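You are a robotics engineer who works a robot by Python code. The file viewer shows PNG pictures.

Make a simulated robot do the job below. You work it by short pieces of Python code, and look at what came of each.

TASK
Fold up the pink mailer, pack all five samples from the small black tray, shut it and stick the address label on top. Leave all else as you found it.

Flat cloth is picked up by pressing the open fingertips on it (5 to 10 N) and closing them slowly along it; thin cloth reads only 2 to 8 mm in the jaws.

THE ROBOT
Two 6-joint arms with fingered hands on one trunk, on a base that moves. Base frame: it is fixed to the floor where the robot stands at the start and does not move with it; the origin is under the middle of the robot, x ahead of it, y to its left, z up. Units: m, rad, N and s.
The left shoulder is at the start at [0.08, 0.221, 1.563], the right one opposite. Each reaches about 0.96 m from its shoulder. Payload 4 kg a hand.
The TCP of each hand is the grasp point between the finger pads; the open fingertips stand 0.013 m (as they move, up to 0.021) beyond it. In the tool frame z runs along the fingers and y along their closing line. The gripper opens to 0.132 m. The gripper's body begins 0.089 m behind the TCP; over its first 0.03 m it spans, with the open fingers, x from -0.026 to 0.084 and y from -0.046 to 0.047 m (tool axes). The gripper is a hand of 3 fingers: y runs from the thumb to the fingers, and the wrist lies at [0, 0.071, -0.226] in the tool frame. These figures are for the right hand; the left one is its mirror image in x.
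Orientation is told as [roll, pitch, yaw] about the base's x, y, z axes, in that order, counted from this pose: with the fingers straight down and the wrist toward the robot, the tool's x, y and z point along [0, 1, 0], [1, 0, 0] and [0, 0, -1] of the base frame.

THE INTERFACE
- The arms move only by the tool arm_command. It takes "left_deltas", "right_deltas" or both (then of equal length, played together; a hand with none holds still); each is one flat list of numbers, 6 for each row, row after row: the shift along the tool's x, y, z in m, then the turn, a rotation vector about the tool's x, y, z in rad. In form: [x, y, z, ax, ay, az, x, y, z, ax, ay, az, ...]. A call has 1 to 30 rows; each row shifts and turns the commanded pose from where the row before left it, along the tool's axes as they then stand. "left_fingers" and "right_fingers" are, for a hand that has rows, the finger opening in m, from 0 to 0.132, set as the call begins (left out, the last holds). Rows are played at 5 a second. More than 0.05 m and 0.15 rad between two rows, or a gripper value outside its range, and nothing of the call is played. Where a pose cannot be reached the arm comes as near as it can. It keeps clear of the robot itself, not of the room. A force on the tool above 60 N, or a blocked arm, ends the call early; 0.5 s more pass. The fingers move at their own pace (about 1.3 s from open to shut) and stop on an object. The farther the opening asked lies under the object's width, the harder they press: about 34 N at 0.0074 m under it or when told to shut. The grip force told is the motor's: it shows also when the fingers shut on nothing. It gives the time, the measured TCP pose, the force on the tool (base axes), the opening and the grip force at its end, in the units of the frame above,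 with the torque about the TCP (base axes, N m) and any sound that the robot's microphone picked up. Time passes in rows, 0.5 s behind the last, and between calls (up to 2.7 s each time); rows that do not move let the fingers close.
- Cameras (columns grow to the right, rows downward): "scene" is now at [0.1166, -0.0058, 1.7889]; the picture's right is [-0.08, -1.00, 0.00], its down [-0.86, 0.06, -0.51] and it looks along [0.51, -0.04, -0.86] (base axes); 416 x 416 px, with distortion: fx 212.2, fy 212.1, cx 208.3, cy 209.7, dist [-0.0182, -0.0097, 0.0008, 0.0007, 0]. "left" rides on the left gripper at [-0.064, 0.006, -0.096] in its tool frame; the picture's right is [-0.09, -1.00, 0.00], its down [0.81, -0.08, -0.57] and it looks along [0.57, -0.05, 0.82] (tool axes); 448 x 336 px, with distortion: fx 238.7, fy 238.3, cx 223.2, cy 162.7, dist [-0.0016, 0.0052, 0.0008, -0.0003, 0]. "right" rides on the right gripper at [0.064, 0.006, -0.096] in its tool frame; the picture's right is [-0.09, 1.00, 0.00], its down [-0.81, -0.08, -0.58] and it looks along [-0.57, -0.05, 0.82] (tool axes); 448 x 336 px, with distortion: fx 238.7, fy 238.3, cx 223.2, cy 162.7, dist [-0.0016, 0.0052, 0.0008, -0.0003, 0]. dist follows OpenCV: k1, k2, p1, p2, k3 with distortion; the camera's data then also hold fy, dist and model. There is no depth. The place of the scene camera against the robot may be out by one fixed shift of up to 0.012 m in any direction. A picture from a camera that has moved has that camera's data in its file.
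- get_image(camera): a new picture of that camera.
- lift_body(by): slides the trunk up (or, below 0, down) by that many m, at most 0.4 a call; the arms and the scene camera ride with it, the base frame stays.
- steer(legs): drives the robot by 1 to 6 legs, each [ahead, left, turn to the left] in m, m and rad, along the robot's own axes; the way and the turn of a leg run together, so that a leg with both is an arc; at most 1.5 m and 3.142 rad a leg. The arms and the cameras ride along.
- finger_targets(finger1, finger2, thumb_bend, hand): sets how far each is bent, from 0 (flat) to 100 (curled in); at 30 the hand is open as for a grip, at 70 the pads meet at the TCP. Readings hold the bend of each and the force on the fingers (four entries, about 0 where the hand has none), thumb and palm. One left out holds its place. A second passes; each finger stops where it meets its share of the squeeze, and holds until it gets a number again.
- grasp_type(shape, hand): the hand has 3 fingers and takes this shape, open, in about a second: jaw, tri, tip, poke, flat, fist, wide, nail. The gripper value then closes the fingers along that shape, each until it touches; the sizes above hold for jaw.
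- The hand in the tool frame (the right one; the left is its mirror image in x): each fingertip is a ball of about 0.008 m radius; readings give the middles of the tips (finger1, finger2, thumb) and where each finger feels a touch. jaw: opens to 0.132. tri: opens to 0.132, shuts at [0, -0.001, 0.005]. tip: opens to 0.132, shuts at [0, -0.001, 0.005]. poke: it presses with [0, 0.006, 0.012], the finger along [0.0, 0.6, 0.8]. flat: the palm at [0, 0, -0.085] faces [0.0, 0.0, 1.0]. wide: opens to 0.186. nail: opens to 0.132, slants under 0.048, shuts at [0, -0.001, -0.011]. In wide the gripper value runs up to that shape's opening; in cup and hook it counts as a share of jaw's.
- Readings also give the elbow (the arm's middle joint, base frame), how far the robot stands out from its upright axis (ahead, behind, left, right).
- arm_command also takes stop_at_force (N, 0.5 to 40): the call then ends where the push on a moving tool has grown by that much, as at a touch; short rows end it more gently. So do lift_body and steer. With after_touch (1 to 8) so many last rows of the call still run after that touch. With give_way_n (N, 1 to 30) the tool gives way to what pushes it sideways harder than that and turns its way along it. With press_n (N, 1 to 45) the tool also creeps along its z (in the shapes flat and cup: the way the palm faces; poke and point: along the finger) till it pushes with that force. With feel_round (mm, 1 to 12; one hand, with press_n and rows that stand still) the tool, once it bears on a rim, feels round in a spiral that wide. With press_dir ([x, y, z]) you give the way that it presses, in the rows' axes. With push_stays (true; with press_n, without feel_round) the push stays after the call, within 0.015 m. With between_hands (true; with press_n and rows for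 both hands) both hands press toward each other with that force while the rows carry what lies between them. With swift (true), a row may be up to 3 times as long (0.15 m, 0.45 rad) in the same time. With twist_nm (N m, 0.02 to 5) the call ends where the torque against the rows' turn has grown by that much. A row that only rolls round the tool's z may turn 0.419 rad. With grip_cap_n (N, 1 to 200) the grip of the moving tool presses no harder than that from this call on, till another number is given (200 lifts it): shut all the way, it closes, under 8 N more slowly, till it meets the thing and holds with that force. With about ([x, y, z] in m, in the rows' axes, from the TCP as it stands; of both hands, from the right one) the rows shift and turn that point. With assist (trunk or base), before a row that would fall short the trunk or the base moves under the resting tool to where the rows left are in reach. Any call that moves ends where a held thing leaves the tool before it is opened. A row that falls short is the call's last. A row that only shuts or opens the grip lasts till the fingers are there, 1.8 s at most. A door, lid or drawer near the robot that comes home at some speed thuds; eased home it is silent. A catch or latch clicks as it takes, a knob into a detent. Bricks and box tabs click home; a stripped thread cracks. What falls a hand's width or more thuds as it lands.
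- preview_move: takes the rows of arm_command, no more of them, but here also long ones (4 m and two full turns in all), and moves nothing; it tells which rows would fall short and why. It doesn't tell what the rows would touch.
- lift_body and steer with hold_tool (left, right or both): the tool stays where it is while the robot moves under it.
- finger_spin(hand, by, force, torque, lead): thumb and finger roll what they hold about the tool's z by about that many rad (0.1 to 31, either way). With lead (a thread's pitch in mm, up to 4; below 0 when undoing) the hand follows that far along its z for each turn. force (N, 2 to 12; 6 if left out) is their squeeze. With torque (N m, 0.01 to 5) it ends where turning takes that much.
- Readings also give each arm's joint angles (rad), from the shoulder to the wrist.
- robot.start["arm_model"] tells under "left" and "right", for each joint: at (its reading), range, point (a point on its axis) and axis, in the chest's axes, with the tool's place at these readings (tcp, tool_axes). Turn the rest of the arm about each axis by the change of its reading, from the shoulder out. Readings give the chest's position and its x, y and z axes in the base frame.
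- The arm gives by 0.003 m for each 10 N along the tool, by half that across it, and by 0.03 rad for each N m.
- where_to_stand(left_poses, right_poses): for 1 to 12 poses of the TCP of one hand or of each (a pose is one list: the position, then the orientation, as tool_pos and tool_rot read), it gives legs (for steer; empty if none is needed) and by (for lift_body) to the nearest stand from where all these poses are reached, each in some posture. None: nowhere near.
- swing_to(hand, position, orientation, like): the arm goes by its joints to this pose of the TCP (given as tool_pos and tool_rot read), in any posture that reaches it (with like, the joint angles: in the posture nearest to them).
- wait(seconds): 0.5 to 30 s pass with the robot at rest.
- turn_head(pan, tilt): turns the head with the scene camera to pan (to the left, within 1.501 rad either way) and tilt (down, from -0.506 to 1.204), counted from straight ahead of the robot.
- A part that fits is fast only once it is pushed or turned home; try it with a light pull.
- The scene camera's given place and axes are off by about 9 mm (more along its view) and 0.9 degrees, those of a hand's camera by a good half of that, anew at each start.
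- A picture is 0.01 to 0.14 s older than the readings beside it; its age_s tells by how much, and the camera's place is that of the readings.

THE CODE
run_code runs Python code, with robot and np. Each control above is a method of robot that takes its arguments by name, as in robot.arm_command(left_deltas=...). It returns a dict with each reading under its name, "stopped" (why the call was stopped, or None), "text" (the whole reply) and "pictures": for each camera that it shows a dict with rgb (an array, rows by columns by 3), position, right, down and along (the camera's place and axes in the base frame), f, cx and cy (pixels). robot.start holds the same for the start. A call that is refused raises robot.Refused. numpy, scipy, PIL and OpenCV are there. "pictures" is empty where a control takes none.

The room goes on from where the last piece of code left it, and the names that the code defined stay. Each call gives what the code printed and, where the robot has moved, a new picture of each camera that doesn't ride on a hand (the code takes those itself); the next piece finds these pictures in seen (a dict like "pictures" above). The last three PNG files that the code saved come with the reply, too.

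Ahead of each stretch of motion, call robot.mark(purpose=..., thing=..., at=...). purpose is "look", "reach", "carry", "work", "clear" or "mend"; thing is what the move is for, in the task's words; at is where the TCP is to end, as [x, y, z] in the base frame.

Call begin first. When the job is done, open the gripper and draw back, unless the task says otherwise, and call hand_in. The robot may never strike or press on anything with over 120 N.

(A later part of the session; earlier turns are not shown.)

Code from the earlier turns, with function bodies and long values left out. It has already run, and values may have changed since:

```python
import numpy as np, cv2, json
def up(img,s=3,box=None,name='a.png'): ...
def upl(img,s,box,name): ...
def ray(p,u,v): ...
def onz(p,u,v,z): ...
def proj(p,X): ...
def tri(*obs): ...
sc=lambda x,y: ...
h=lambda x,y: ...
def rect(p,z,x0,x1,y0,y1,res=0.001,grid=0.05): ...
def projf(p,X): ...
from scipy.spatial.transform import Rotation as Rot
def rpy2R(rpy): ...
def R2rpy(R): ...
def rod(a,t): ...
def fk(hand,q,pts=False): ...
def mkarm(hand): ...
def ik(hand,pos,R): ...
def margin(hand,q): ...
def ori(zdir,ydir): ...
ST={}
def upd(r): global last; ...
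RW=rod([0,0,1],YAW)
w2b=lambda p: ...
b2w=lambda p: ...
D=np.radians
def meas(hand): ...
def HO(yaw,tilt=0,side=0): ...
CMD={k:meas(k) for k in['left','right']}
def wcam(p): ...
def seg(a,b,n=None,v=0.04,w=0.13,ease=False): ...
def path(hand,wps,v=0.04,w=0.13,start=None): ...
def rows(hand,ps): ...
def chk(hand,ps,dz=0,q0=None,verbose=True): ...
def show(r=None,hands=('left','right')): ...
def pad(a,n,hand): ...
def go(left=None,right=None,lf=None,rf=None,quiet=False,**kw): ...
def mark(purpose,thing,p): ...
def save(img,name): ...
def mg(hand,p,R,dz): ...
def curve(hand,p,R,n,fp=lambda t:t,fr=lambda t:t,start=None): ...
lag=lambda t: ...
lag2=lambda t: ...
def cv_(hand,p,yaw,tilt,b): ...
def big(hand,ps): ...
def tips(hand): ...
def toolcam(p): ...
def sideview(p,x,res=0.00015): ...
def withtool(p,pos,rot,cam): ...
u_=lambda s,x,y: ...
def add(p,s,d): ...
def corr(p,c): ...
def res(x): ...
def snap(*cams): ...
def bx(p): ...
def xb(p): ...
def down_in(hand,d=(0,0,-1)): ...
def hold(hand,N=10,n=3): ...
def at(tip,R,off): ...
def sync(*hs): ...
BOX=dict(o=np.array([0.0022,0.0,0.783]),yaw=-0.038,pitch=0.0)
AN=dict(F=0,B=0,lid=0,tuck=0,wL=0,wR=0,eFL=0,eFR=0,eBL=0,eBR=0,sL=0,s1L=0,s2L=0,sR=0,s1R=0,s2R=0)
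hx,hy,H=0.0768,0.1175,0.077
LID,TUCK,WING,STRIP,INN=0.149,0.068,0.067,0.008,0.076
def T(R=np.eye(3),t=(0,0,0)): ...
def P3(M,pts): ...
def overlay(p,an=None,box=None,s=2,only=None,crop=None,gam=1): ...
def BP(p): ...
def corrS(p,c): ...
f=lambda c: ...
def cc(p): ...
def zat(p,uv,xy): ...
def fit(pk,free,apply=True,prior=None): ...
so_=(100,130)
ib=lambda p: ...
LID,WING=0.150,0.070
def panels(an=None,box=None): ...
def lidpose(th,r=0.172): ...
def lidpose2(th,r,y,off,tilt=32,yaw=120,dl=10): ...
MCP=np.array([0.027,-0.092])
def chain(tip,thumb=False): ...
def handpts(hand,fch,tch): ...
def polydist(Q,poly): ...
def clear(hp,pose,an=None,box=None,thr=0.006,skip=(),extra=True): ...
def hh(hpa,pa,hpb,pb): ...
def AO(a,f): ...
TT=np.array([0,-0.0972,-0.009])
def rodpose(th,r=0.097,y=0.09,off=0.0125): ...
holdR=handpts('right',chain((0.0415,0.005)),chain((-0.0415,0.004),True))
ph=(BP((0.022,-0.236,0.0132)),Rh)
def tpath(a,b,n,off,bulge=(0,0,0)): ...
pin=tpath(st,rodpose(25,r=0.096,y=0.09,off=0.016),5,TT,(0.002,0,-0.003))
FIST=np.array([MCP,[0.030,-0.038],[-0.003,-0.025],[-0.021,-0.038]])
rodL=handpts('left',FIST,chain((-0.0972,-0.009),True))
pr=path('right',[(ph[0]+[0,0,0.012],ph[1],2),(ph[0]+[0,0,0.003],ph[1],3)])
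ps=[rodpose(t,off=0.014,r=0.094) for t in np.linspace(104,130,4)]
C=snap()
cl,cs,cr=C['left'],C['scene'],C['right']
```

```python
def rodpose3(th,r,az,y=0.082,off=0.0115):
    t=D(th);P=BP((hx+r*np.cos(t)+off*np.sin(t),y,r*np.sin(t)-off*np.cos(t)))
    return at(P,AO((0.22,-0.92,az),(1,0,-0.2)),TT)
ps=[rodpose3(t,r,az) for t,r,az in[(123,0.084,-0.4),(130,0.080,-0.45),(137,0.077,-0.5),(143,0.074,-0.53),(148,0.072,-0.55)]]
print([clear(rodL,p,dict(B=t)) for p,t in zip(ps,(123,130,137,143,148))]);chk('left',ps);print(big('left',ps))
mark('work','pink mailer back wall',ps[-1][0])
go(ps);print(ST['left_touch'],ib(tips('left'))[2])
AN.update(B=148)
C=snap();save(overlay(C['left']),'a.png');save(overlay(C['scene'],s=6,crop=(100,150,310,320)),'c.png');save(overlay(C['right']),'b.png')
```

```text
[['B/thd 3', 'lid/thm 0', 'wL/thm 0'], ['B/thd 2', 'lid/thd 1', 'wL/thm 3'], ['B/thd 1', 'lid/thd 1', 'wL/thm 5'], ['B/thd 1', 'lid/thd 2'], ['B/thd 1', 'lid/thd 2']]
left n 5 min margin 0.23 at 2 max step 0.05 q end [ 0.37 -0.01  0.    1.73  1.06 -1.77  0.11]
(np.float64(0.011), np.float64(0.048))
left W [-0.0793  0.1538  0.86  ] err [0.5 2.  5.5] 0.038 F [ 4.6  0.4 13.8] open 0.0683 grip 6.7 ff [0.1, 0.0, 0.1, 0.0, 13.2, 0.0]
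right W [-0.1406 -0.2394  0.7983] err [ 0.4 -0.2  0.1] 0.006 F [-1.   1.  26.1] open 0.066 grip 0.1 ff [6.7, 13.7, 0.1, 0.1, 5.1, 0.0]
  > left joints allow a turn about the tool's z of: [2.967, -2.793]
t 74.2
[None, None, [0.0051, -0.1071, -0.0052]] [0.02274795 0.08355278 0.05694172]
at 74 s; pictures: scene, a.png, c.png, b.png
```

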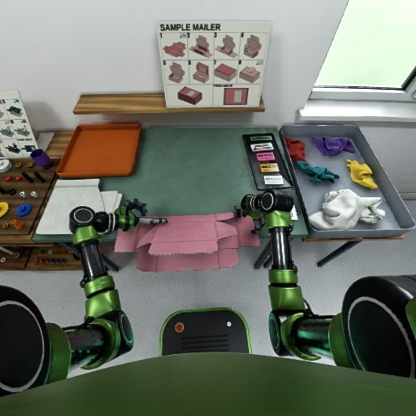

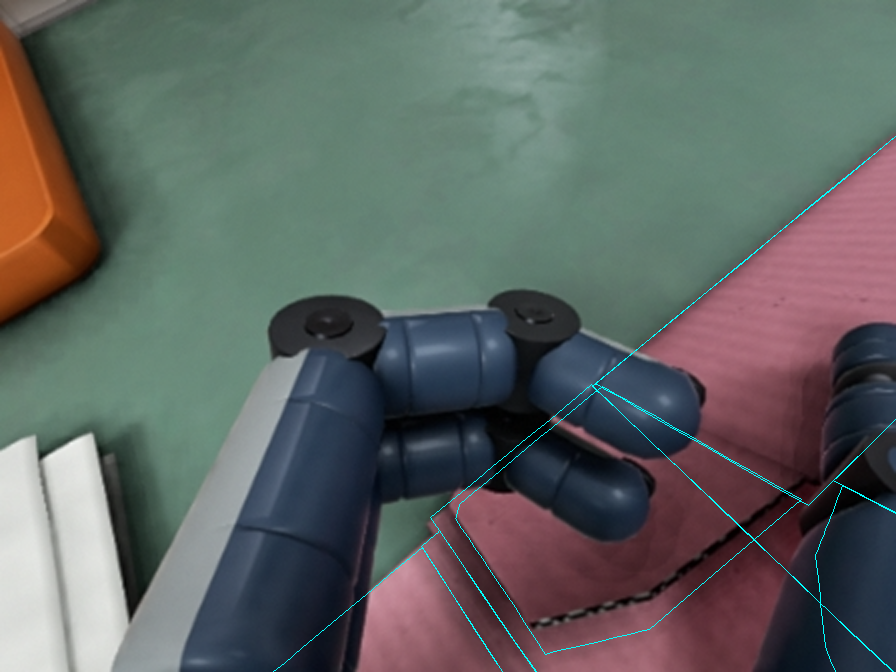

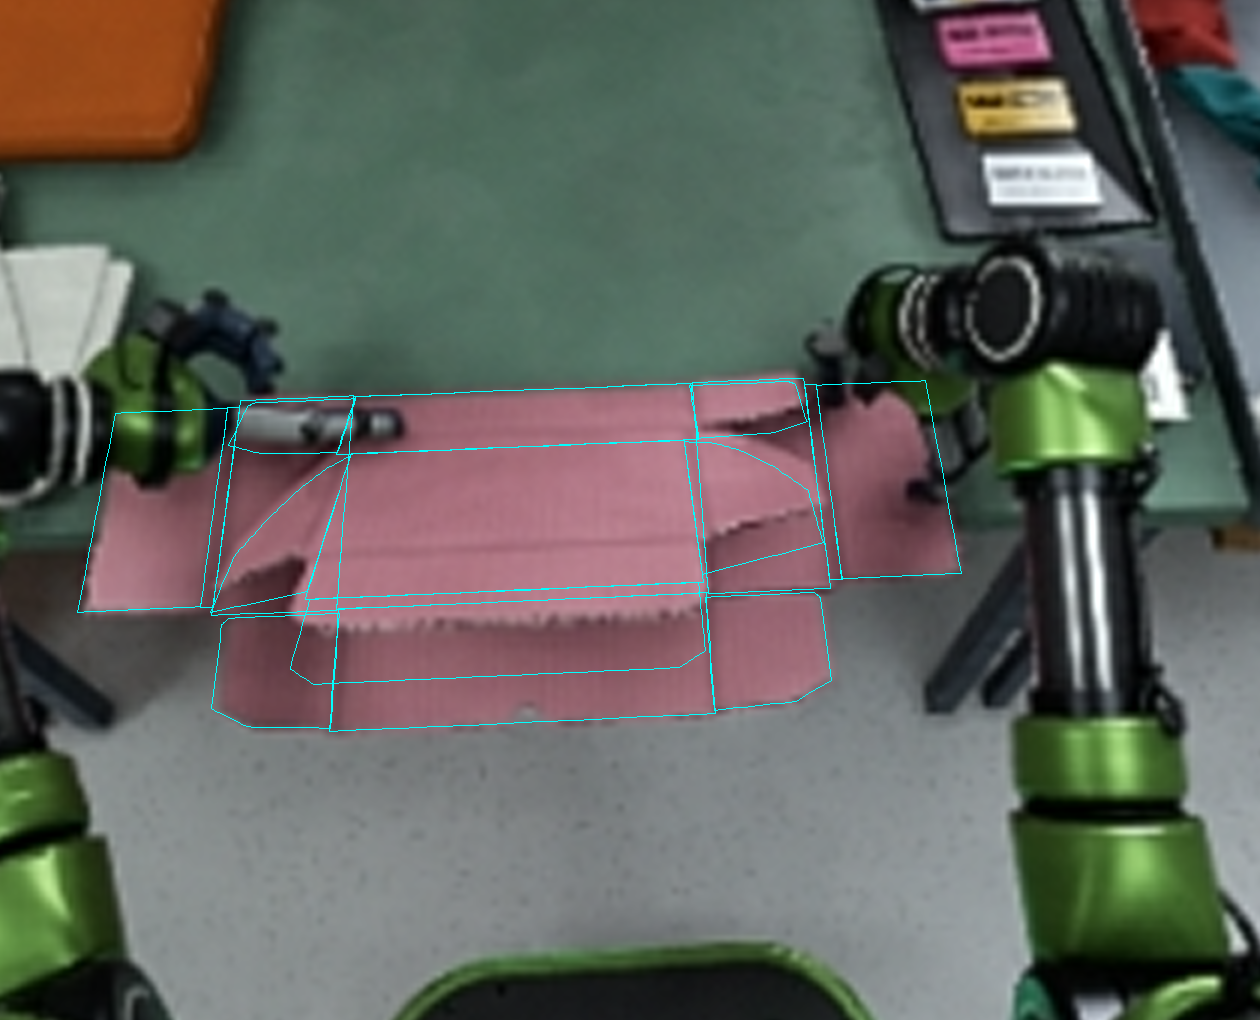

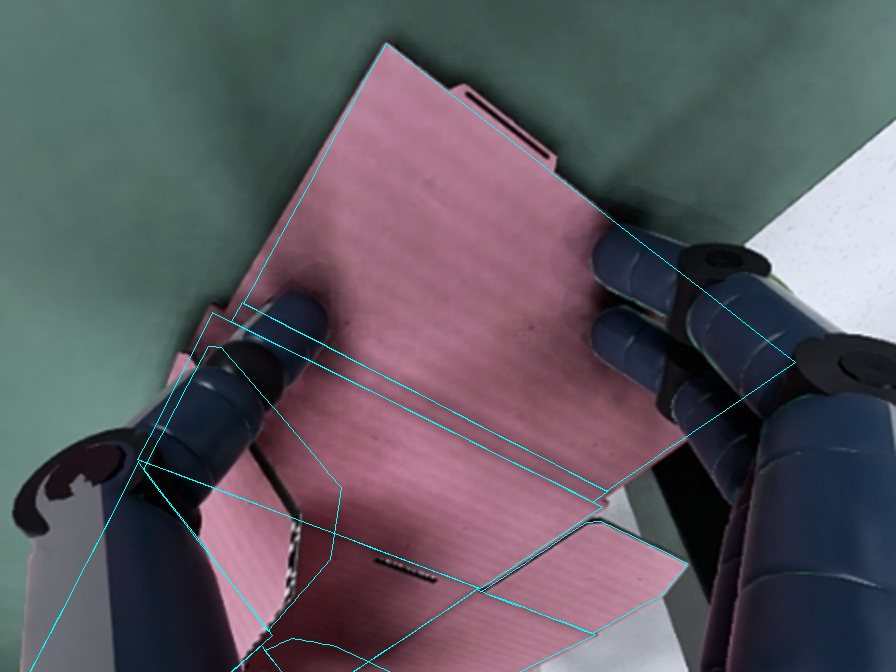

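```python
sync('left')
ps=[rodpose3(t,r,az,y=y) for t,r,az,y in[(134,0.078,-0.5,0.084),(120,0.084,-0.42,0.086),(105,0.09,-0.34,0.09),(90,0.094,-0.3,0.092),(78,0.095,-0.28,0.094)]]
print(big('left',ps));chk('left',ps)
mark('clear','pink mailer back wall',ps[-1][0])
go(ps);print(ST['left_touch'],ib(tips('left'))[2])
AN.update(B=85)
C=snap();save(overlay(C['left']),'a.png');save(overlay(C['scene'],s=6,crop=(100,130,310,290)),'c.png');save(overlay(C['right']),'b.png')
```

```text
(np.float64(0.024), np.float64(0.076))
left n 5 min margin 0.22 at 1 max step 0.10 q end [ 0.37  0.23  0.    1.38  1.28 -1.73  0.12]
left W [0.0044 0.1676 0.8766] err [ 0.2 -2.2 -2.4] 0.043 F [0.  0.3 0.2] open 0.0701 grip 0.1 ff [0.0, 0.0, 0.1, 0.1, 0.4, 0.0]
right W [-0.1406 -0.2395  0.7985] err [ 0.4 -0.3  0.3] 0.005 F [-2.9 -1.1 27. ] open 0.0672 grip 0.0 ff [7.0, 14.1, 0.1, 0.0, 5.5, 0.0]
  > left joints allow a turn about the tool's z of: [3.142, -2.793]
t 76.7
[None, None, [-0.0009, -0.0951, -0.0323]] [0.10371553 0.09126374 0.08485804]
at 77 s; pictures: scene, a.png, c.png, b.png
```

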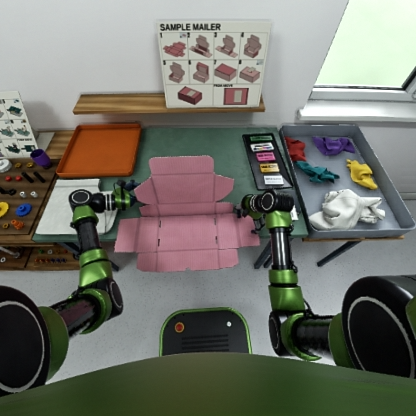

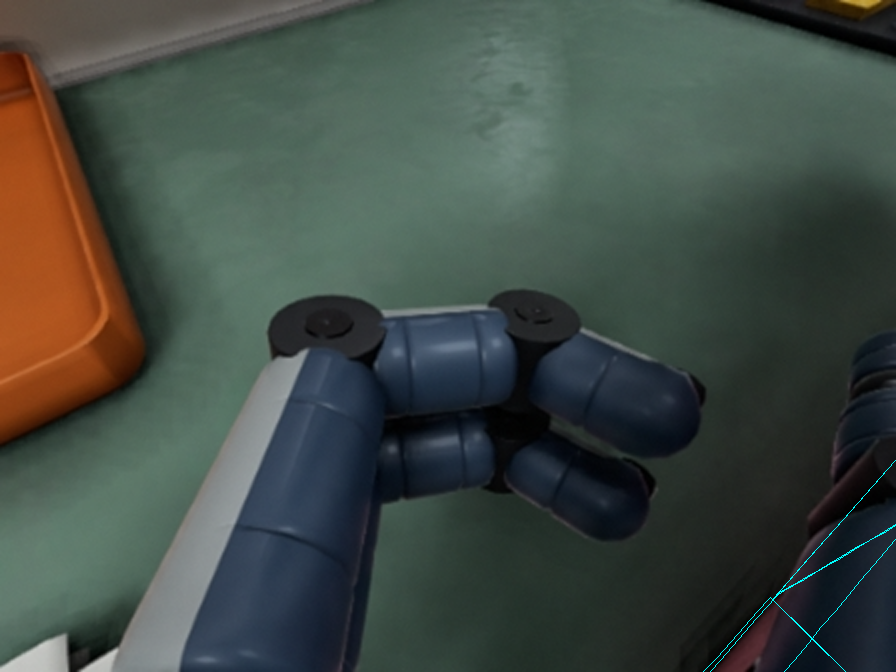

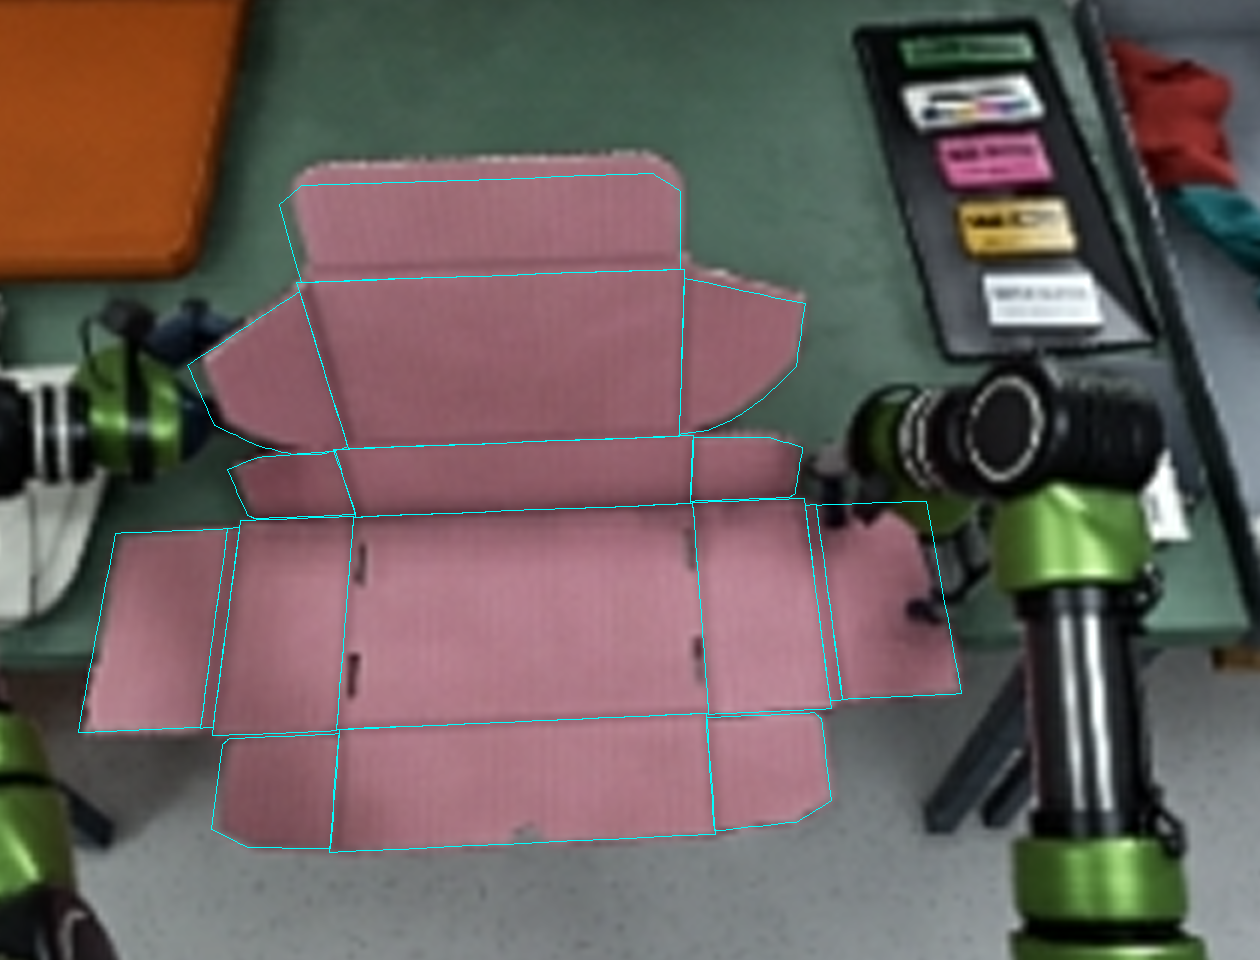

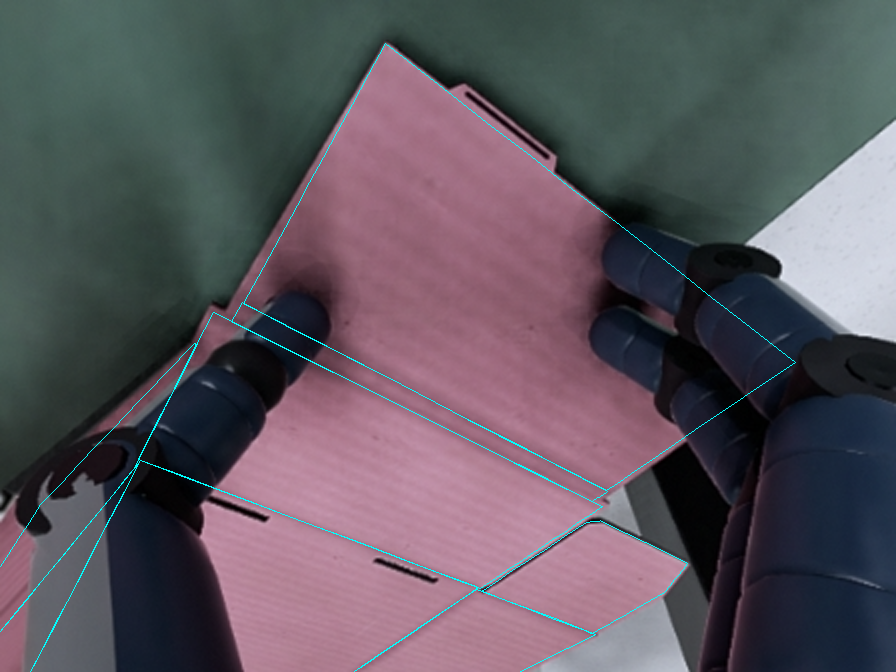

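```python
sync('left');AN.update(B=75,wL=28)
shutL=handpts('left',chain((0.0,0.002)),chain((0.002,0.0),True));shutR=handpts('right',chain((0.0,0.002)),chain((0.002,0.0),True))
F1L=np.array([-0.012,0.0,0.002]);F1R=np.array([0.012,0.0,0.002])
BO=lambda *a:rod([0,0,1],BOX['yaw'])@HO(*a)
def fpose(ph_,r=None,y=0.045,off=0.011):
    t=D(ph_);r=np.interp(ph_,[0,90],[0.068,0.063]) if r is None else r
    return at(BP((-hx-r*np.cos(t)-off*np.sin(t),y,r*np.sin(t)-off*np.cos(t))),BO(np.interp(ph_,[0,130],[120,126]),np.interp(ph_,[0,130],[38,30]),np.interp(ph_,[0,130],[-10,-8])),F1L)
phold=(BP((0.022,-0.055,0.0115)),BO(-112,12))
for f in[0,20,45,70,90,110,125,138]:
    print(f,clear(shutL,fpose(f),dict(F=f)),clear(shutR,phold,dict(F=f),skip=('base',)),hh(shutL,fpose(f),shutR,phold),mg('left',*fpose(f),0))
print(mg('right',*phold,0))
p0,Rc=CMD['left']
w1=(p0+[-0.022,0.085,0.022],Rc)
pre=at(BP((-0.185,0.07,-0.016)),fpose(0)[1],F1L)
w2=at(BP((-0.13,0.21,0.06)),Rc@Rot.from_rotvec(0.7*Rot.from_matrix(Rc.T@pre[1]).as_rotvec()).as_matrix(),F1L)
pl1=path('left',[w1+(3,)]);print([clear(rodL,p) for p in pl1])
openL=handpts('left',chain((0.0745,0.005)),chain((-0.075,0.004),True));print(clear(openL,w1))
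pl2=path('left',[w2,(pre[0]+[-0.01,0.02,0.025],pre[1]),pre+(2,),at(BP((-hx-0.068,0.045,-0.016)),pre[1],F1L)+(2,)],start=w1)
print([clear(shutL,p) for p in pl2],len(pl2));chk('left',pl1+pl2)
print(robot.preview_move(left_deltas=rows('left',pl1+pl2))['text'][:300])
print(robot.preview_move(right_deltas=[0]*6)['text'],[w2b(t).round(3) for t in tips('right')])
```

```text
0 ['F/thd -8'] ['table/f1d 4'] thm-f2d 166  0.45( 1.3)
20 ['F/thd -7'] ['table/f1d 4'] thm-f2d 165  0.43( 1.4)
45 ['F/thm -4'] ['table/f1d 4'] thp-wrist 149  0.35( 1.5)
70 ['F/f1d 1'] ['table/f1d 4'] thp-wrist 126  0.31( 1.7)
90 ['F/f1d 1'] ['table/f1d 4'] thp-wrist 108  0.30( 1.8)
110 ['F/f1d 1'] ['table/f1d 4'] thp-palm 92  0.33( 1.9)
125 ['F/f1d 1'] ['table/f1d 4'] thp-palm 80  0.36( 1.9)
138 ['F/f1d 1'] ['F/f2p 4', 'table/f1d 4'] thp-palm 72  0.40( 1.9)
 0.77( 2.2)
[['lid/thd 6', 'wL/thd -5'], ['wL/thd 1'], []]
[]
[[], [], [], [], [], [], [], [], [], [], [], [], [], [], [], [], ['F/thd -8']] 17
left n 20 min margin -0.08 at 11 max step 0.22 q end [ 0.15 -0.7   0.    2.02  1.48 -1.05  1.25]
left hand would fall short: row 11, 12, 13, 14, 15, 16 (row 11: joint 5 at its end (1 is at the shoulder); short by 0.02 m and 0.07 rad; another posture of the arm reaches the last pose; with assist the robot looks for a place from which the rows are in reach)
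left fingertips at the last pose, as no
every row is in reach
right fingertips at the last pose, as now bent (base frame): [[0.392, -0.068, 0.779], [0.384, -0.046, 0.779], [0.464, -0.022, 0.781]] [array([ 0.394, -0.068,  0.793]), array([ 0.385, -0.046,  0.794]), array([ 0.465, -0.022,  0.795])]
at 77 s; pictures: scene
```

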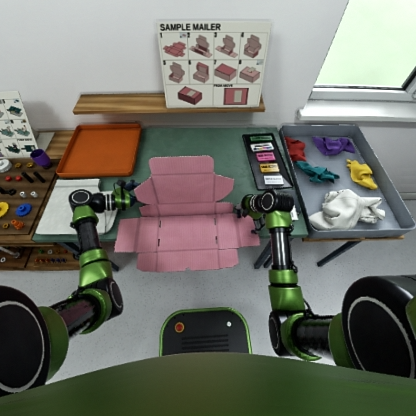

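```python
import re
def csync(hand,R=None):
    R=CMD[hand][1] if R is None else R
    t=robot.preview_move(**{hand+'_deltas':[0]*6})['text']
    P=np.array(json.loads(re.search(r'base frame\): (\[\[.*?\]\])',t).group(1)))
    p=b2w(P.mean(0))-R@np.mean(ST[hand+'_fingertips'],0);CMD[hand]=(p,R);return p
def fpose(ph_,r=None,y=0.04,off=0.011):
    t=D(ph_);r=np.interp(ph_,[0,90,135],[0.066,0.068,0.072]) if r is None else r
    a=(np.interp(ph_,[0,130],[0.38,0.36]),-0.87,np.interp(ph_,[0,60,135],[-0.22,-0.35,-0.72]))
    return at(BP((-hx-r*np.cos(t)-off*np.sin(t),y,r*np.sin(t)-off*np.cos(t))),AO(a,(1,0.4,np.interp(ph_,[0,135],[0,-0.3]))),F1L)
phold=(BP((0.026,-0.055,0.0115)),BO(-110,12))
for f in[0,20,45,70,90,110,125,138]:
    print(f,clear(shutL,fpose(f),dict(F=f)),clear(shutR,phold,dict(F=f),skip=('base',)),hh(shutL,fpose(f),shutR,phold),mg('left',*fpose(f),0))
w1=(p0+[-0.012,0.085,0.022],Rc)
R0f=fpose(0)[1]
pre=at(BP((-0.178,0.06,-0.02)),R0f,F1L)
pl1=path('left',[w1+(3,)]);print([clear(rodL,p) for p in pl1])
pl2=path('left',[at(BP((0.0,0.25,0.11)),R0f,F1L),at(BP((-0.13,0.19,0.06)),R0f,F1L),(pre[0]+[-0.003,0.03,0.035],R0f),pre+(2,),at(BP((-hx-0.066,0.04,-0.02)),R0f,F1L)+(2,)],start=w1,v=0.045)
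print([clear(shutL,p) for p in pl2],len(pl2));chk('left',pl1+pl2)
print(robot.preview_move(left_deltas=rows('left',pl1+pl2))['text'][:300])
print(csync('right',ph[1]),meas('right')[0])
```

```text
0 ['F/f1m -9'] ['table/f1d 4'] f1d-f2d 167  0.51(-0.5)
20 ['F/f1m -6'] ['table/f1d 4'] f1d-f2d 166  0.46(-0.4)
45 ['F/f1m -3'] ['table/f1d 4'] f1d-f2d 159  0.43(-0.2)
70 ['F/f1m -1'] ['table/f1d 4'] f1d-thp 144  0.46( 0.1)
90 ['F/f1d 1'] ['table/f1d 4'] f1d-thp 124  0.40( 0.3)
110 ['F/f1d 1'] ['table/f1d 4'] f1d-thp 104  0.38( 0.4)
125 ['F/f2d -2'] ['table/f1d 4'] f1d-thp 89  0.40( 0.5)
138 ['F/f2d -7'] ['table/f1d 4'] f1d-thp 78  0.43( 0.6)
[['lid/thd 6', 'wL/thd -2'], [], []]
[[], [], [], [], [], [], [], [], [], [], [], [], [], [], ['F/f1m -0']] 15
left n 18 min margin -0.17 at 10 max step 0.26 q end [ 0.38 -0.63  0.    1.67  1.38 -1.45 -0.52]
left hand would fall short: row 9, 10, 11, 13, 14, 15, 16 (row 9: joint 5 at its end (1 is at the shoulder); short by 0.039 m and 0.0 rad; the last pose is in reach with the trunk moved by 0.15 m; with assist the robot looks for a place from which the rows are in reach)
left fingertips at the last p
[-0.14179185 -0.23946354  0.78416667] [-0.14055696 -0.23948384  0.7985    ]
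at 77 s; pictures: scene
```

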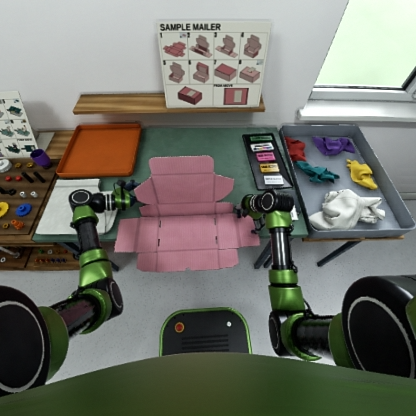

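```python
Rm=AO((0.62,-0.73,-0.32),(1,0.7,0))
pl2=path('left',[at(BP((0.05,0.225,0.11)),Rm,F1L),at(BP((-0.04,0.17,0.09)),Rm,F1L),at(BP((-0.15,0.10,0.04)),AO((0.52,-0.8,-0.28),(1,0.6,0)),F1L),(pre[0]+[-0.003,0.012,0.025],R0f),pre+(1,),at(BP((-hx-0.066,0.04,-0.024)),R0f,F1L)+(2,)],start=w1,v=0.045)
cl_=[clear(shutL,p) for p in pl2];print(cl_,len(pl2));chk('left',pl1+pl2);print(big('left',pl1+pl2))
tx=robot.preview_move(left_deltas=rows('left',pl1+pl2))['text'];print(tx[:300])
halfL=handpts('left',chain((0.04,0.005)),chain((-0.06,0.004),True));print([clear(halfL,p) for p in pl2[:6]])
```

```text
[[], [], [], [], [], [], [], [], [], [], [], ['F/f2d 5'], [], [], [], ['F/f1m 3']] 16
left n 19 min margin 0.06 at 15 max step 0.26 q end [ 0.38 -0.62  0.    1.65  1.38 -1.45 -0.53]
(np.float64(0.036), np.float64(0.112))
left hand would fall short: row 9, 10, 11, 12, 13, 14 (row 9: the arm would meet the robot's body; short by 0.015 m and 0.0 rad; the last pose is in reach with the trunk moved by 0.15 m; with assist the robot looks for a place from which the rows are in reach)
left fingertips at the last pose, as no
[[], [], [], [], [], []]
at 77 s; pictures: scene
```

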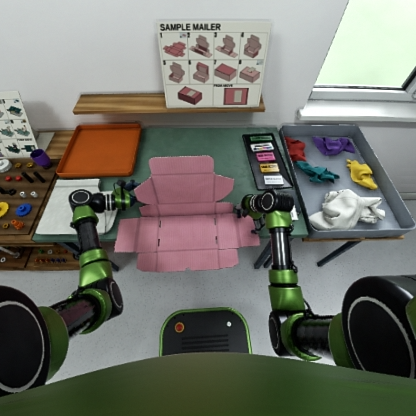

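```python
pm=meas('right')[0]
pr=path('right',[(pm+[0,0,0.006],ph[1],1),(pm+[0,0.015,0.028],ph[1],1),(phold[0]+[0,-0.02,0.028],phold[1],6),(phold[0]+[0,0,0.012],phold[1],1)])
print([clear(holdR,p) for p in pr]);print(big('right',pr))
pl1=path('left',[(p0+[0.002,0.03,0.006],Rc,1),at(BP((0.115,0.19,0.115)),Rc,TT)+(3,)]);print([clear(rodL,p) for p in pl1],clear(openL,pl1[-1]));chk('left',pl1)
mark('reach','pink mailer front wall',pre[0])
go(pl1,pr,rf=0.0)
r=upd(robot.grasp_type(shape='jaw',hand='left'))
r=upd(robot.steer(legs=[[-0.08,0,0]],hold_tool='right'));sync();show(r);print(ST['robot x, y, heading'])
print(ib(CMD['left'][0]))
pl2=path('left',[at(BP((0.0,0.21,0.10)),Rm,F1L),at(BP((-0.15,0.11,0.045)),AO((0.48,-0.83,-0.28),(1,0.55,0)),F1L),(pre[0]+[-0.003,0.012,0.025],R0f),pre+(1,),at(BP((-hx-0.066,0.04,-0.024)),R0f,F1L)+(2,)],v=0.045)
print([clear(halfL if i<6 else shutL,p) for i,p in enumerate(pl2)],len(pl2));chk('left',pl2)
print(robot.preview_move(left_deltas=rows('left',pl2+[fpose(f) for f in range(0,140,15)]))['text'][:300])
C=snap();save(overlay(C['scene'],s=7,crop=(120,115,300,260)),'c.png');save(overlay(C['right']),'b.png')
```

```text
[[], [], [], [], [], [], [], [], ['base/f1d 2', 'table/f1d 4']]
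(np.float64(0.027), np.float64(0.091))
[['wL/thd 4'], [], [], []] []
left n 4 min margin 0.11 at 3 max step 0.06 q end [ 0.54  0.38  0.    1.27  1.26 -1.9   0.06]
left W [0.0099 0.2629 0.9064] err [-1.8 -1.8 -1. ] 0.002 F [ 1.3 -0.4  0.7] open 0.0702 grip 0.1 ff [0.0, 0.0, 0.1, 0.1, 0.0, 0.0]
right W [-0.1408 -0.0524  0.807 ] err [-0.4  1.   1. ] 0.006 F [ 1.  -0.4  0.5] open 0.0 grip 33.6 ff [0.1, 0.0, 0.0, 0.0, 0.0, 0.1]
  > left joints allow a turn about the tool's z of: [3.142, -2.793]
  > right joints allow a turn about the tool's z of: [0.524, -1.222]
t 80.0
left W [-0.0702  0.2618  0.9047] err [0. 0. 0.] 0.000 F [-0.6 -1.3  1. ] open 0.1313 grip 0.0 ff [0.0, 0.0, 0.1, 0.0, 0.0, 0.0]
right W [-0.1415 -0.0528  0.8067] err [0. 0. 0.] 0.000 F [-0.2  0.2  0.3] open 0.0 grip 33.9 ff [0.1, 0.0, 0.0, 0.0, 0.0, 0.1]
t 83.3
[-0.0716, 0.2947, -0.263]
[0.09797991 0.25984211 0.1222    ]
[[], [], [], [], [], [], [], [], [], ['F/f2d 5'], [], [], [], ['F/f1m 3']] 14
left n 14 min margin 0.20 at 0 max step 0.17 q end [ 0.21 -0.45  0.    1.58  1.44 -1.31 -0.42]
left hand would fall short: row 7, 8, 9, 10, 11 (row 7: the arm would meet the robot's body; short by 0.013 m and 0.017 rad; another posture of the arm reaches the last pose; with assist the robot looks for a place from which the rows are in reach)
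left fingertips at the last pose, as now bent (base
at 83 s; pictures: scene, c.png, b.png
```

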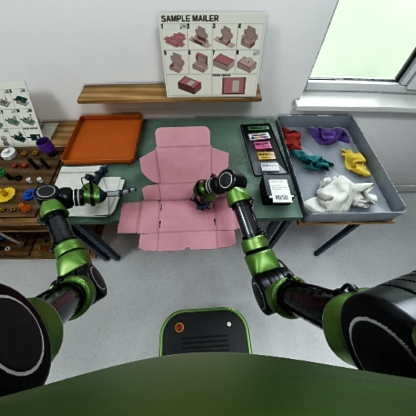

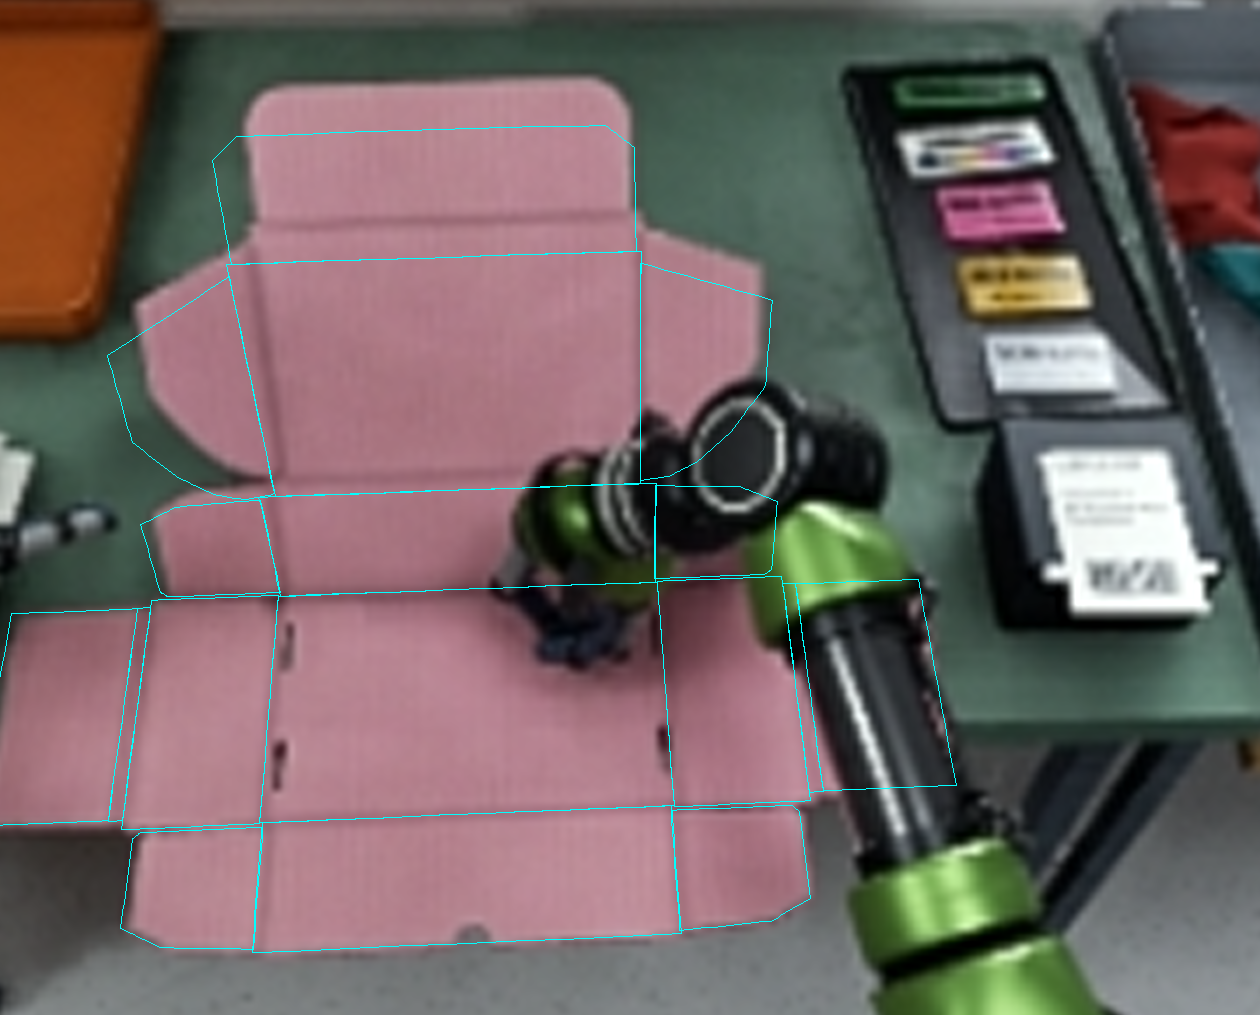

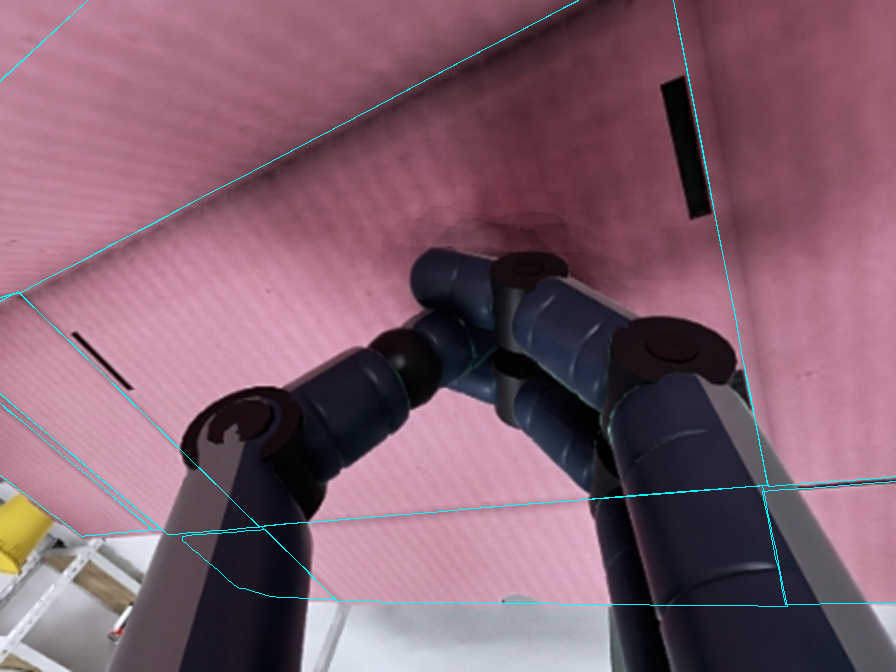

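```python
cs,cr=C['scene'],C['right'];o7=(120,115)
AN.update(B=62)
fit([(cs,7,'tuck',(TUCK,0),(440,81),o7),(cs,7,'lid',(LID,0),(447,219),o7),(cs,7,'lid',(0,0.1065),(272,477),o7),(cs,7,'wL',(WING,-0.119),(134,302),o7),(cs,7,'wR',(WING,0.119),(763,266),o7),(cs,7,'F',(0.067,0),(473,928),o7),(cs,7,'base',(-hx,hy),(263,824),o7),
(cr,2,'base',(0.056,-0.1118),(673,80)),(cr,2,'base',(0.025,-0.1118),(701,216)),(cr,2,'base',(0.056,0.1118),(75,334)),(cr,2,'base',(0.025,0.1118),(131,388))],['ox','oy','yaw','B','lid','wL'])
def fpose(ph_,r=None,y=0.025,off=0.011):
    t=D(ph_);r=np.interp(ph_,[0,90,135],[0.066,0.068,0.072]) if r is None else r
    a=(np.interp(ph_,[0,130],[0.42,0.38]),-0.87,np.interp(ph_,[0,60,135],[-0.22,-0.35,-0.72]))
    return at(BP((-hx-r*np.cos(t)-off*np.sin(t),y,r*np.sin(t)-off*np.cos(t))),AO(a,(1,0.4,np.interp(ph_,[0,135],[0,-0.3]))),F1L)
R0f=fpose(0)[1];pre=at(BP((-0.177,0.028,-0.02)),R0f,F1L)
pl2=path('left',[at(BP((0.0,0.19,0.095)),Rm,F1L),at(BP((-0.09,0.08,0.06)),AO((0.5,-0.82,-0.28),(1,0.55,0)),F1L),at(BP((-0.172,0.035,0.03)),R0f,F1L),(pre[0]+[-0.003,0.0,0.02],R0f),pre+(1,),at(BP((-hx-0.066,0.025,-0.024)),R0f,F1L)+(2,)],v=0.045)
print([clear(halfL if i<6 else shutL,p) for i,p in enumerate(pl2)],len(pl2));chk('left',pl2);print([hh(halfL,p,shutR,phold) for p in pl2[3:8]])
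tx=robot.preview_move(left_deltas=rows('left',pl2+[fpose(f) for f in range(0,140,15)]))['text'];print(tx[:300])
```

```text
{'ox': -167.8, 'oy': -1.5, 'yaw': 0.5, 'B': 60.8, 'lid': -2.3, 'wL': 33.1} res [-0.7  0.6 -0.3 -0.3  1.7  0.6  0.  -0.1  0.1 -0.4 -0.  -0.1  0.2  0.
 -0.3  0.7 -0.1 -0.6  0.5 -1.1  0.6 -0.3]
[[], [], [], [], [], [], [], [], [], [], [], [], [], [], ['F/f1m 4']] 15
left n 15 min margin 0.21 at 0 max step 0.18 q end [ 0.06 -0.48  0.    1.58  1.53 -1.14 -0.43]
['thd-thp 152', 'thd-thp 136', 'thd-thp 128', 'thd-thp 129', 'thd-f2d 132']
left hand would fall short: row 7, 8, 9, 10, 11, 12 (row 7: the arm would meet the robot's body; short by 0.023 m and 0.017 rad; another posture of the arm reaches the last pose; with assist the robot looks for a place from which the rows are in reach)
left fingertips at the last pose, as now bent (
at 83 s; pictures: scene
```

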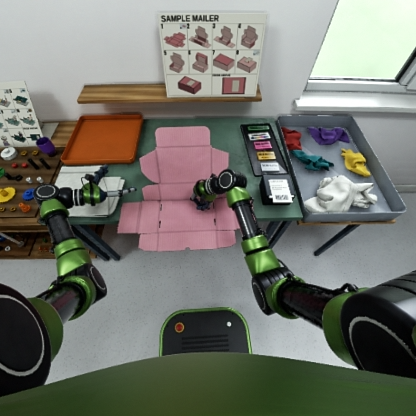

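```python
def qof(hand,p):
    C_=np.array(ST['chest axes']).T;cp=np.array(ST['chest position'])
    s=ik(hand,C_.T@(w2b(p[0])-cp),C_.T@RW@p[1])
    if not s:return None
    return s[0] if s[0][5]<0 else s[1]
for i,p in enumerate(pl2):
    q=qof('left',p);e=fk('left',q,True)[2]
    t=robot.preview_move(left_deltas=rows('left',[p]))['text'].split('\n')[0]
    print(i+1,q.round(2),'elbow',np.round(e[3],3),'wrist',np.round(e[5],3),t[:110])
```

```text
1 [ 0.53  0.2   0.    1.48  1.26 -1.8   0.1 ] elbow [ 0.172  0.277 -0.359] wrist [ 0.468  0.452 -0.36 ] every row is in reach
2 [ 0.51  0.04  0.    1.64  1.25 -1.67  0.12] elbow [ 0.123  0.247 -0.372] wrist [ 0.423  0.416 -0.372] every row is in reach
3 [ 0.48 -0.1   0.    1.76  1.24 -1.51  0.11] elbow [ 0.075  0.22  -0.376] wrist [ 0.381  0.379 -0.384] every row is in reach
4 [ 0.42 -0.24  0.    1.85  1.23 -1.33  0.09] elbow [ 0.027  0.199 -0.373] wrist [ 0.34   0.34  -0.397] every row is in reach
5 [ 0.39 -0.31  0.    1.87  1.25 -1.32  0.05] elbow [ 0.005  0.192 -0.369] wrist [ 0.321  0.321 -0.408] every row is in reach
6 [ 0.34 -0.37  0.    1.88  1.27 -1.3   0.  ] elbow [-0.017  0.187 -0.364] wrist [ 0.303  0.302 -0.418] every row is in reach
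7 [ 0.29 -0.42  0.    1.89  1.29 -1.27 -0.04] elbow [-0.038  0.187 -0.357] wrist [ 0.284  0.283 -0.429] every row is in reach
8 [ 0.22 -0.47  0.    1.89  1.32 -1.23 -0.08] elbow [-0.058  0.19  -0.351] wrist [ 0.266  0.263 -0.439] every row is in reach
9 [ 0.21 -0.53  0.    1.88  1.36 -1.24 -0.16] elbow [-0.076  0.189 -0.343] wrist [ 0.243  0.256 -0.454] left hand would fall short: row 1 (row 1: the arm would meet the robot's body; short by 0.056 m and 0.052 rad;
10 [ 0.19 -0.57  0.    1.86  1.41 -1.24 -0.24] elbow [-0.092  0.189 -0.336] wrist [ 0.22   0.248 -0.468] left hand would fall short: row 1 (row 1: the arm would meet the robot's body; short by 0.077 m and 0.052 rad;
11 [ 0.16 -0.61  0.    1.83  1.45 -1.24 -0.33] elbow [-0.107  0.191 -0.329] wrist [ 0.197  0.24  -0.483] left hand would fall short: row 1 (row 1: the arm would meet the robot's body; short by 0.1 m and 0.052 rad; a
12 [ 0.11 -0.6   0.    1.72  1.5  -1.19 -0.41] elbow [-0.102  0.201 -0.332] wrist [ 0.189  0.233 -0.513] left hand would fall short: row 1 (row 1: the arm would meet the robot's body; short by 0.106 m and 0.052 rad;
13 [ 0.11 -0.56  0.    1.64  1.52 -1.18 -0.47] elbow [-0.09   0.203 -0.338] wrist [ 0.192  0.233 -0.533] left hand would fall short: row 1 (row 1: the arm would meet the robot's body; short by 0.1 m and 0.07 rad; an
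14 [ 0.08 -0.52  0.    1.61  1.53 -1.16 -0.45] elbow [-0.077  0.208 -0.344] wrist [ 0.209  0.231 -0.535] left hand would fall short: row 1 (row 1: the arm would meet the robot's body; short by 0.085 m and 0.052 rad;
15 [ 0.06 -0.48  0.    1.58  1.53 -1.14 -0.43] elbow [-0.063  0.212 -0.35 ] wrist [ 0.226  0.23  -0.537] every row is in reach
at 83 s; pictures: scene
```

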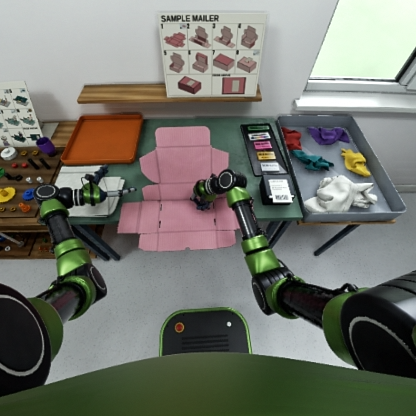

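```python
def fpose(ph_,r=None,y=0.02,off=0.011):
    t=D(ph_);r=np.interp(ph_,[0,90,135],[0.067,0.068,0.072]) if r is None else r
    a=(np.interp(ph_,[0,40,130],[0.14,0.22,0.36]),-0.9,np.interp(ph_,[0,60,135],[-0.15,-0.32,-0.72]))
    return at(BP((-hx-r*np.cos(t)-off*np.sin(t),y,r*np.sin(t)-off*np.cos(t))),AO(a,(1,0.2,np.interp(ph_,[0,135],[0,-0.3]))),F1L)
R0f=fpose(0)[1];pre=at(BP((-0.170,0.02,-0.022)),R0f,F1L)
pl2=path('left',[at(BP((0.0,0.19,0.095)),AO((0.45,-0.83,-0.3),(1,0.5,0)),F1L),at(BP((-0.09,0.08,0.06)),AO((0.3,-0.9,-0.22),(1,0.3,0)),F1L),at(BP((-0.162,0.025,0.032)),R0f,F1L),(pre[0]+[-0.001,0.0,0.025],R0f),pre+(1,),at(BP((-hx-0.067,0.02,-0.024)),R0f,F1L)+(2,)],v=0.045)
print([clear(halfL if i<6 else shutL,p) for i,p in enumerate(pl2)],len(pl2));chk('left',pl2)
for f in[0,20,45,70,90,110,125,138]:
    print(f,clear(shutL,fpose(f),dict(F=f)),clear(shutR,phold,dict(F=f),skip=('base',)),hh(shutL,fpose(f),shutR,phold),mg('left',*fpose(f),0))
tx=robot.preview_move(left_deltas=rows('left',pl2+[fpose(f) for f in range(0,140,15)]))['text'];print(tx[:300])
```

```text
[[], [], [], [], [], [], [], [], [], ['F/f2d 4'], ['F/f1m 6'], [], [], ['F/f1p 3']] 14
left n 14 min margin 0.18 at 0 max step 0.18 q end [ 0.24 -0.33  0.    1.45  1.38 -1.59 -0.45]
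0 ['F/f1p -10'] ['table/f1d 4'] f1d-f2d 159  0.41(-0.4)
20 ['F/f1m -8'] ['table/f1d 4'] f1d-f2d 157  0.47(-0.3)
45 ['F/f1m -5'] ['table/f1d 4'] f1d-f2d 150  0.56(-0.1)
70 ['F/f1m -3'] ['table/f1d 4'] f1d-palm 133  0.60( 0.1)
90 ['F/f1m -1'] ['table/f1d 4'] f1d-palm 112  0.55( 0.3)
110 ['F/f2d 0'] ['table/f1d 4'] f1d-thp 93  0.54( 0.4)
125 ['F/f2d -4'] ['table/f1d 4'] f1d-thp 77  0.56( 0.5)
138 ['F/f2d -8'] ['table/f1d 4'] f1d-thp 64  0.60( 0.5)
left hand would fall short: row 9, 10, 11 (row 9: the arm would meet the robot's body; short by 0.021 m and 0.035 rad; another posture of the arm reaches the last pose; with assist the robot looks for a place from which the rows are in reach)
left fingertips at the last pose, as now bent (base frame
at 83 s; pictures: scene
```

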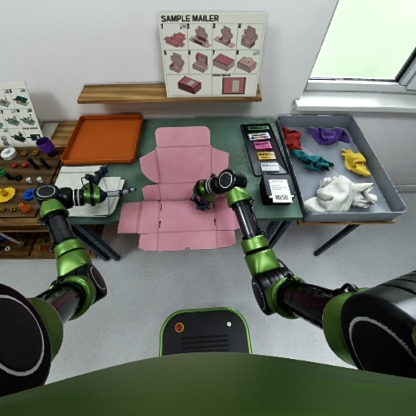

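```python
mark('reach','pink mailer front wall',pl2[-1][0])
r=upd(robot.lift_body(by=0.055,hold_tool='both'));sync()
R0f=fpose(0)[1];pre=at(BP((-0.171,0.02,-0.022)),R0f,F1L)
pl2=path('left',[at(BP((0.0,0.19,0.095)),AO((0.45,-0.83,-0.3),(1,0.5,0)),F1L),at(BP((-0.09,0.08,0.065)),AO((0.3,-0.9,-0.22),(1,0.3,0)),F1L),at(BP((-0.168,0.025,0.036)),R0f,F1L),(pre[0]+[-0.001,0.0,0.025],R0f),pre+(1,),at(BP((-hx-0.067,0.02,-0.024)),R0f,F1L)+(2,)],v=0.045)
tx=robot.preview_move(left_deltas=rows('left',pl2+[fpose(f) for f in range(0,140,15)]))['text'];print(tx[:200])
if 'fall short' not in tx:
    pr=path('right',[((phold[0]+[0,0,0.003]),phold[1],3)])
    go(pl2,pr,lf=0.0,quiet=True)
    mark('work','pink mailer',phold[0])
    hold('right',18,4);print(ib(tips('right')).round(4),ib(tips('left')).round(4))
    C=snap();save(overlay(C['scene'],s=7,crop=(120,115,300,290)),'c.png');save(overlay(C['left']),'a.png')
```

```text
every row is in reach
left fingertips at the last pose, as now bent (base frame): [[0.495, 0.272, 0.862], [0.491, 0.285, 0.843], [0.389, 0.182, 0.807]]
left W [-0.3144  0.0212  0.7471] err [-0.8  0.6  0.2] 0.006 F [-2.7  1.6  3.2] open 0.0005 grip 0.1 ff [0.1, 3.1, 0.0, 0.0, 0.0, 0.0]
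right W [-0.1379 -0.0529  0.7934] err [ 2.5  0.5 -3.6] 0.006 F [1.3 0.9 8.7] open 0.0 grip 34.3 ff [0.1, 0.0, 0.0, 0.1, 0.0, 0.0]
  > right joints allow a turn about the tool's z of: [0.698, -2.094]
t 89.7
[[ 0.0432 -0.0514  0.0122]
 [ 0.0204 -0.0428  0.0108]
 [ 0.0278 -0.0553  0.0124]] [[-0.1354  0.0255 -0.0238]
 [-0.135   0.0319 -0.0464]
 [-0.1479  0.0164 -0.0362]]
at 90 s; pictures: scene, c.png, a.png
```

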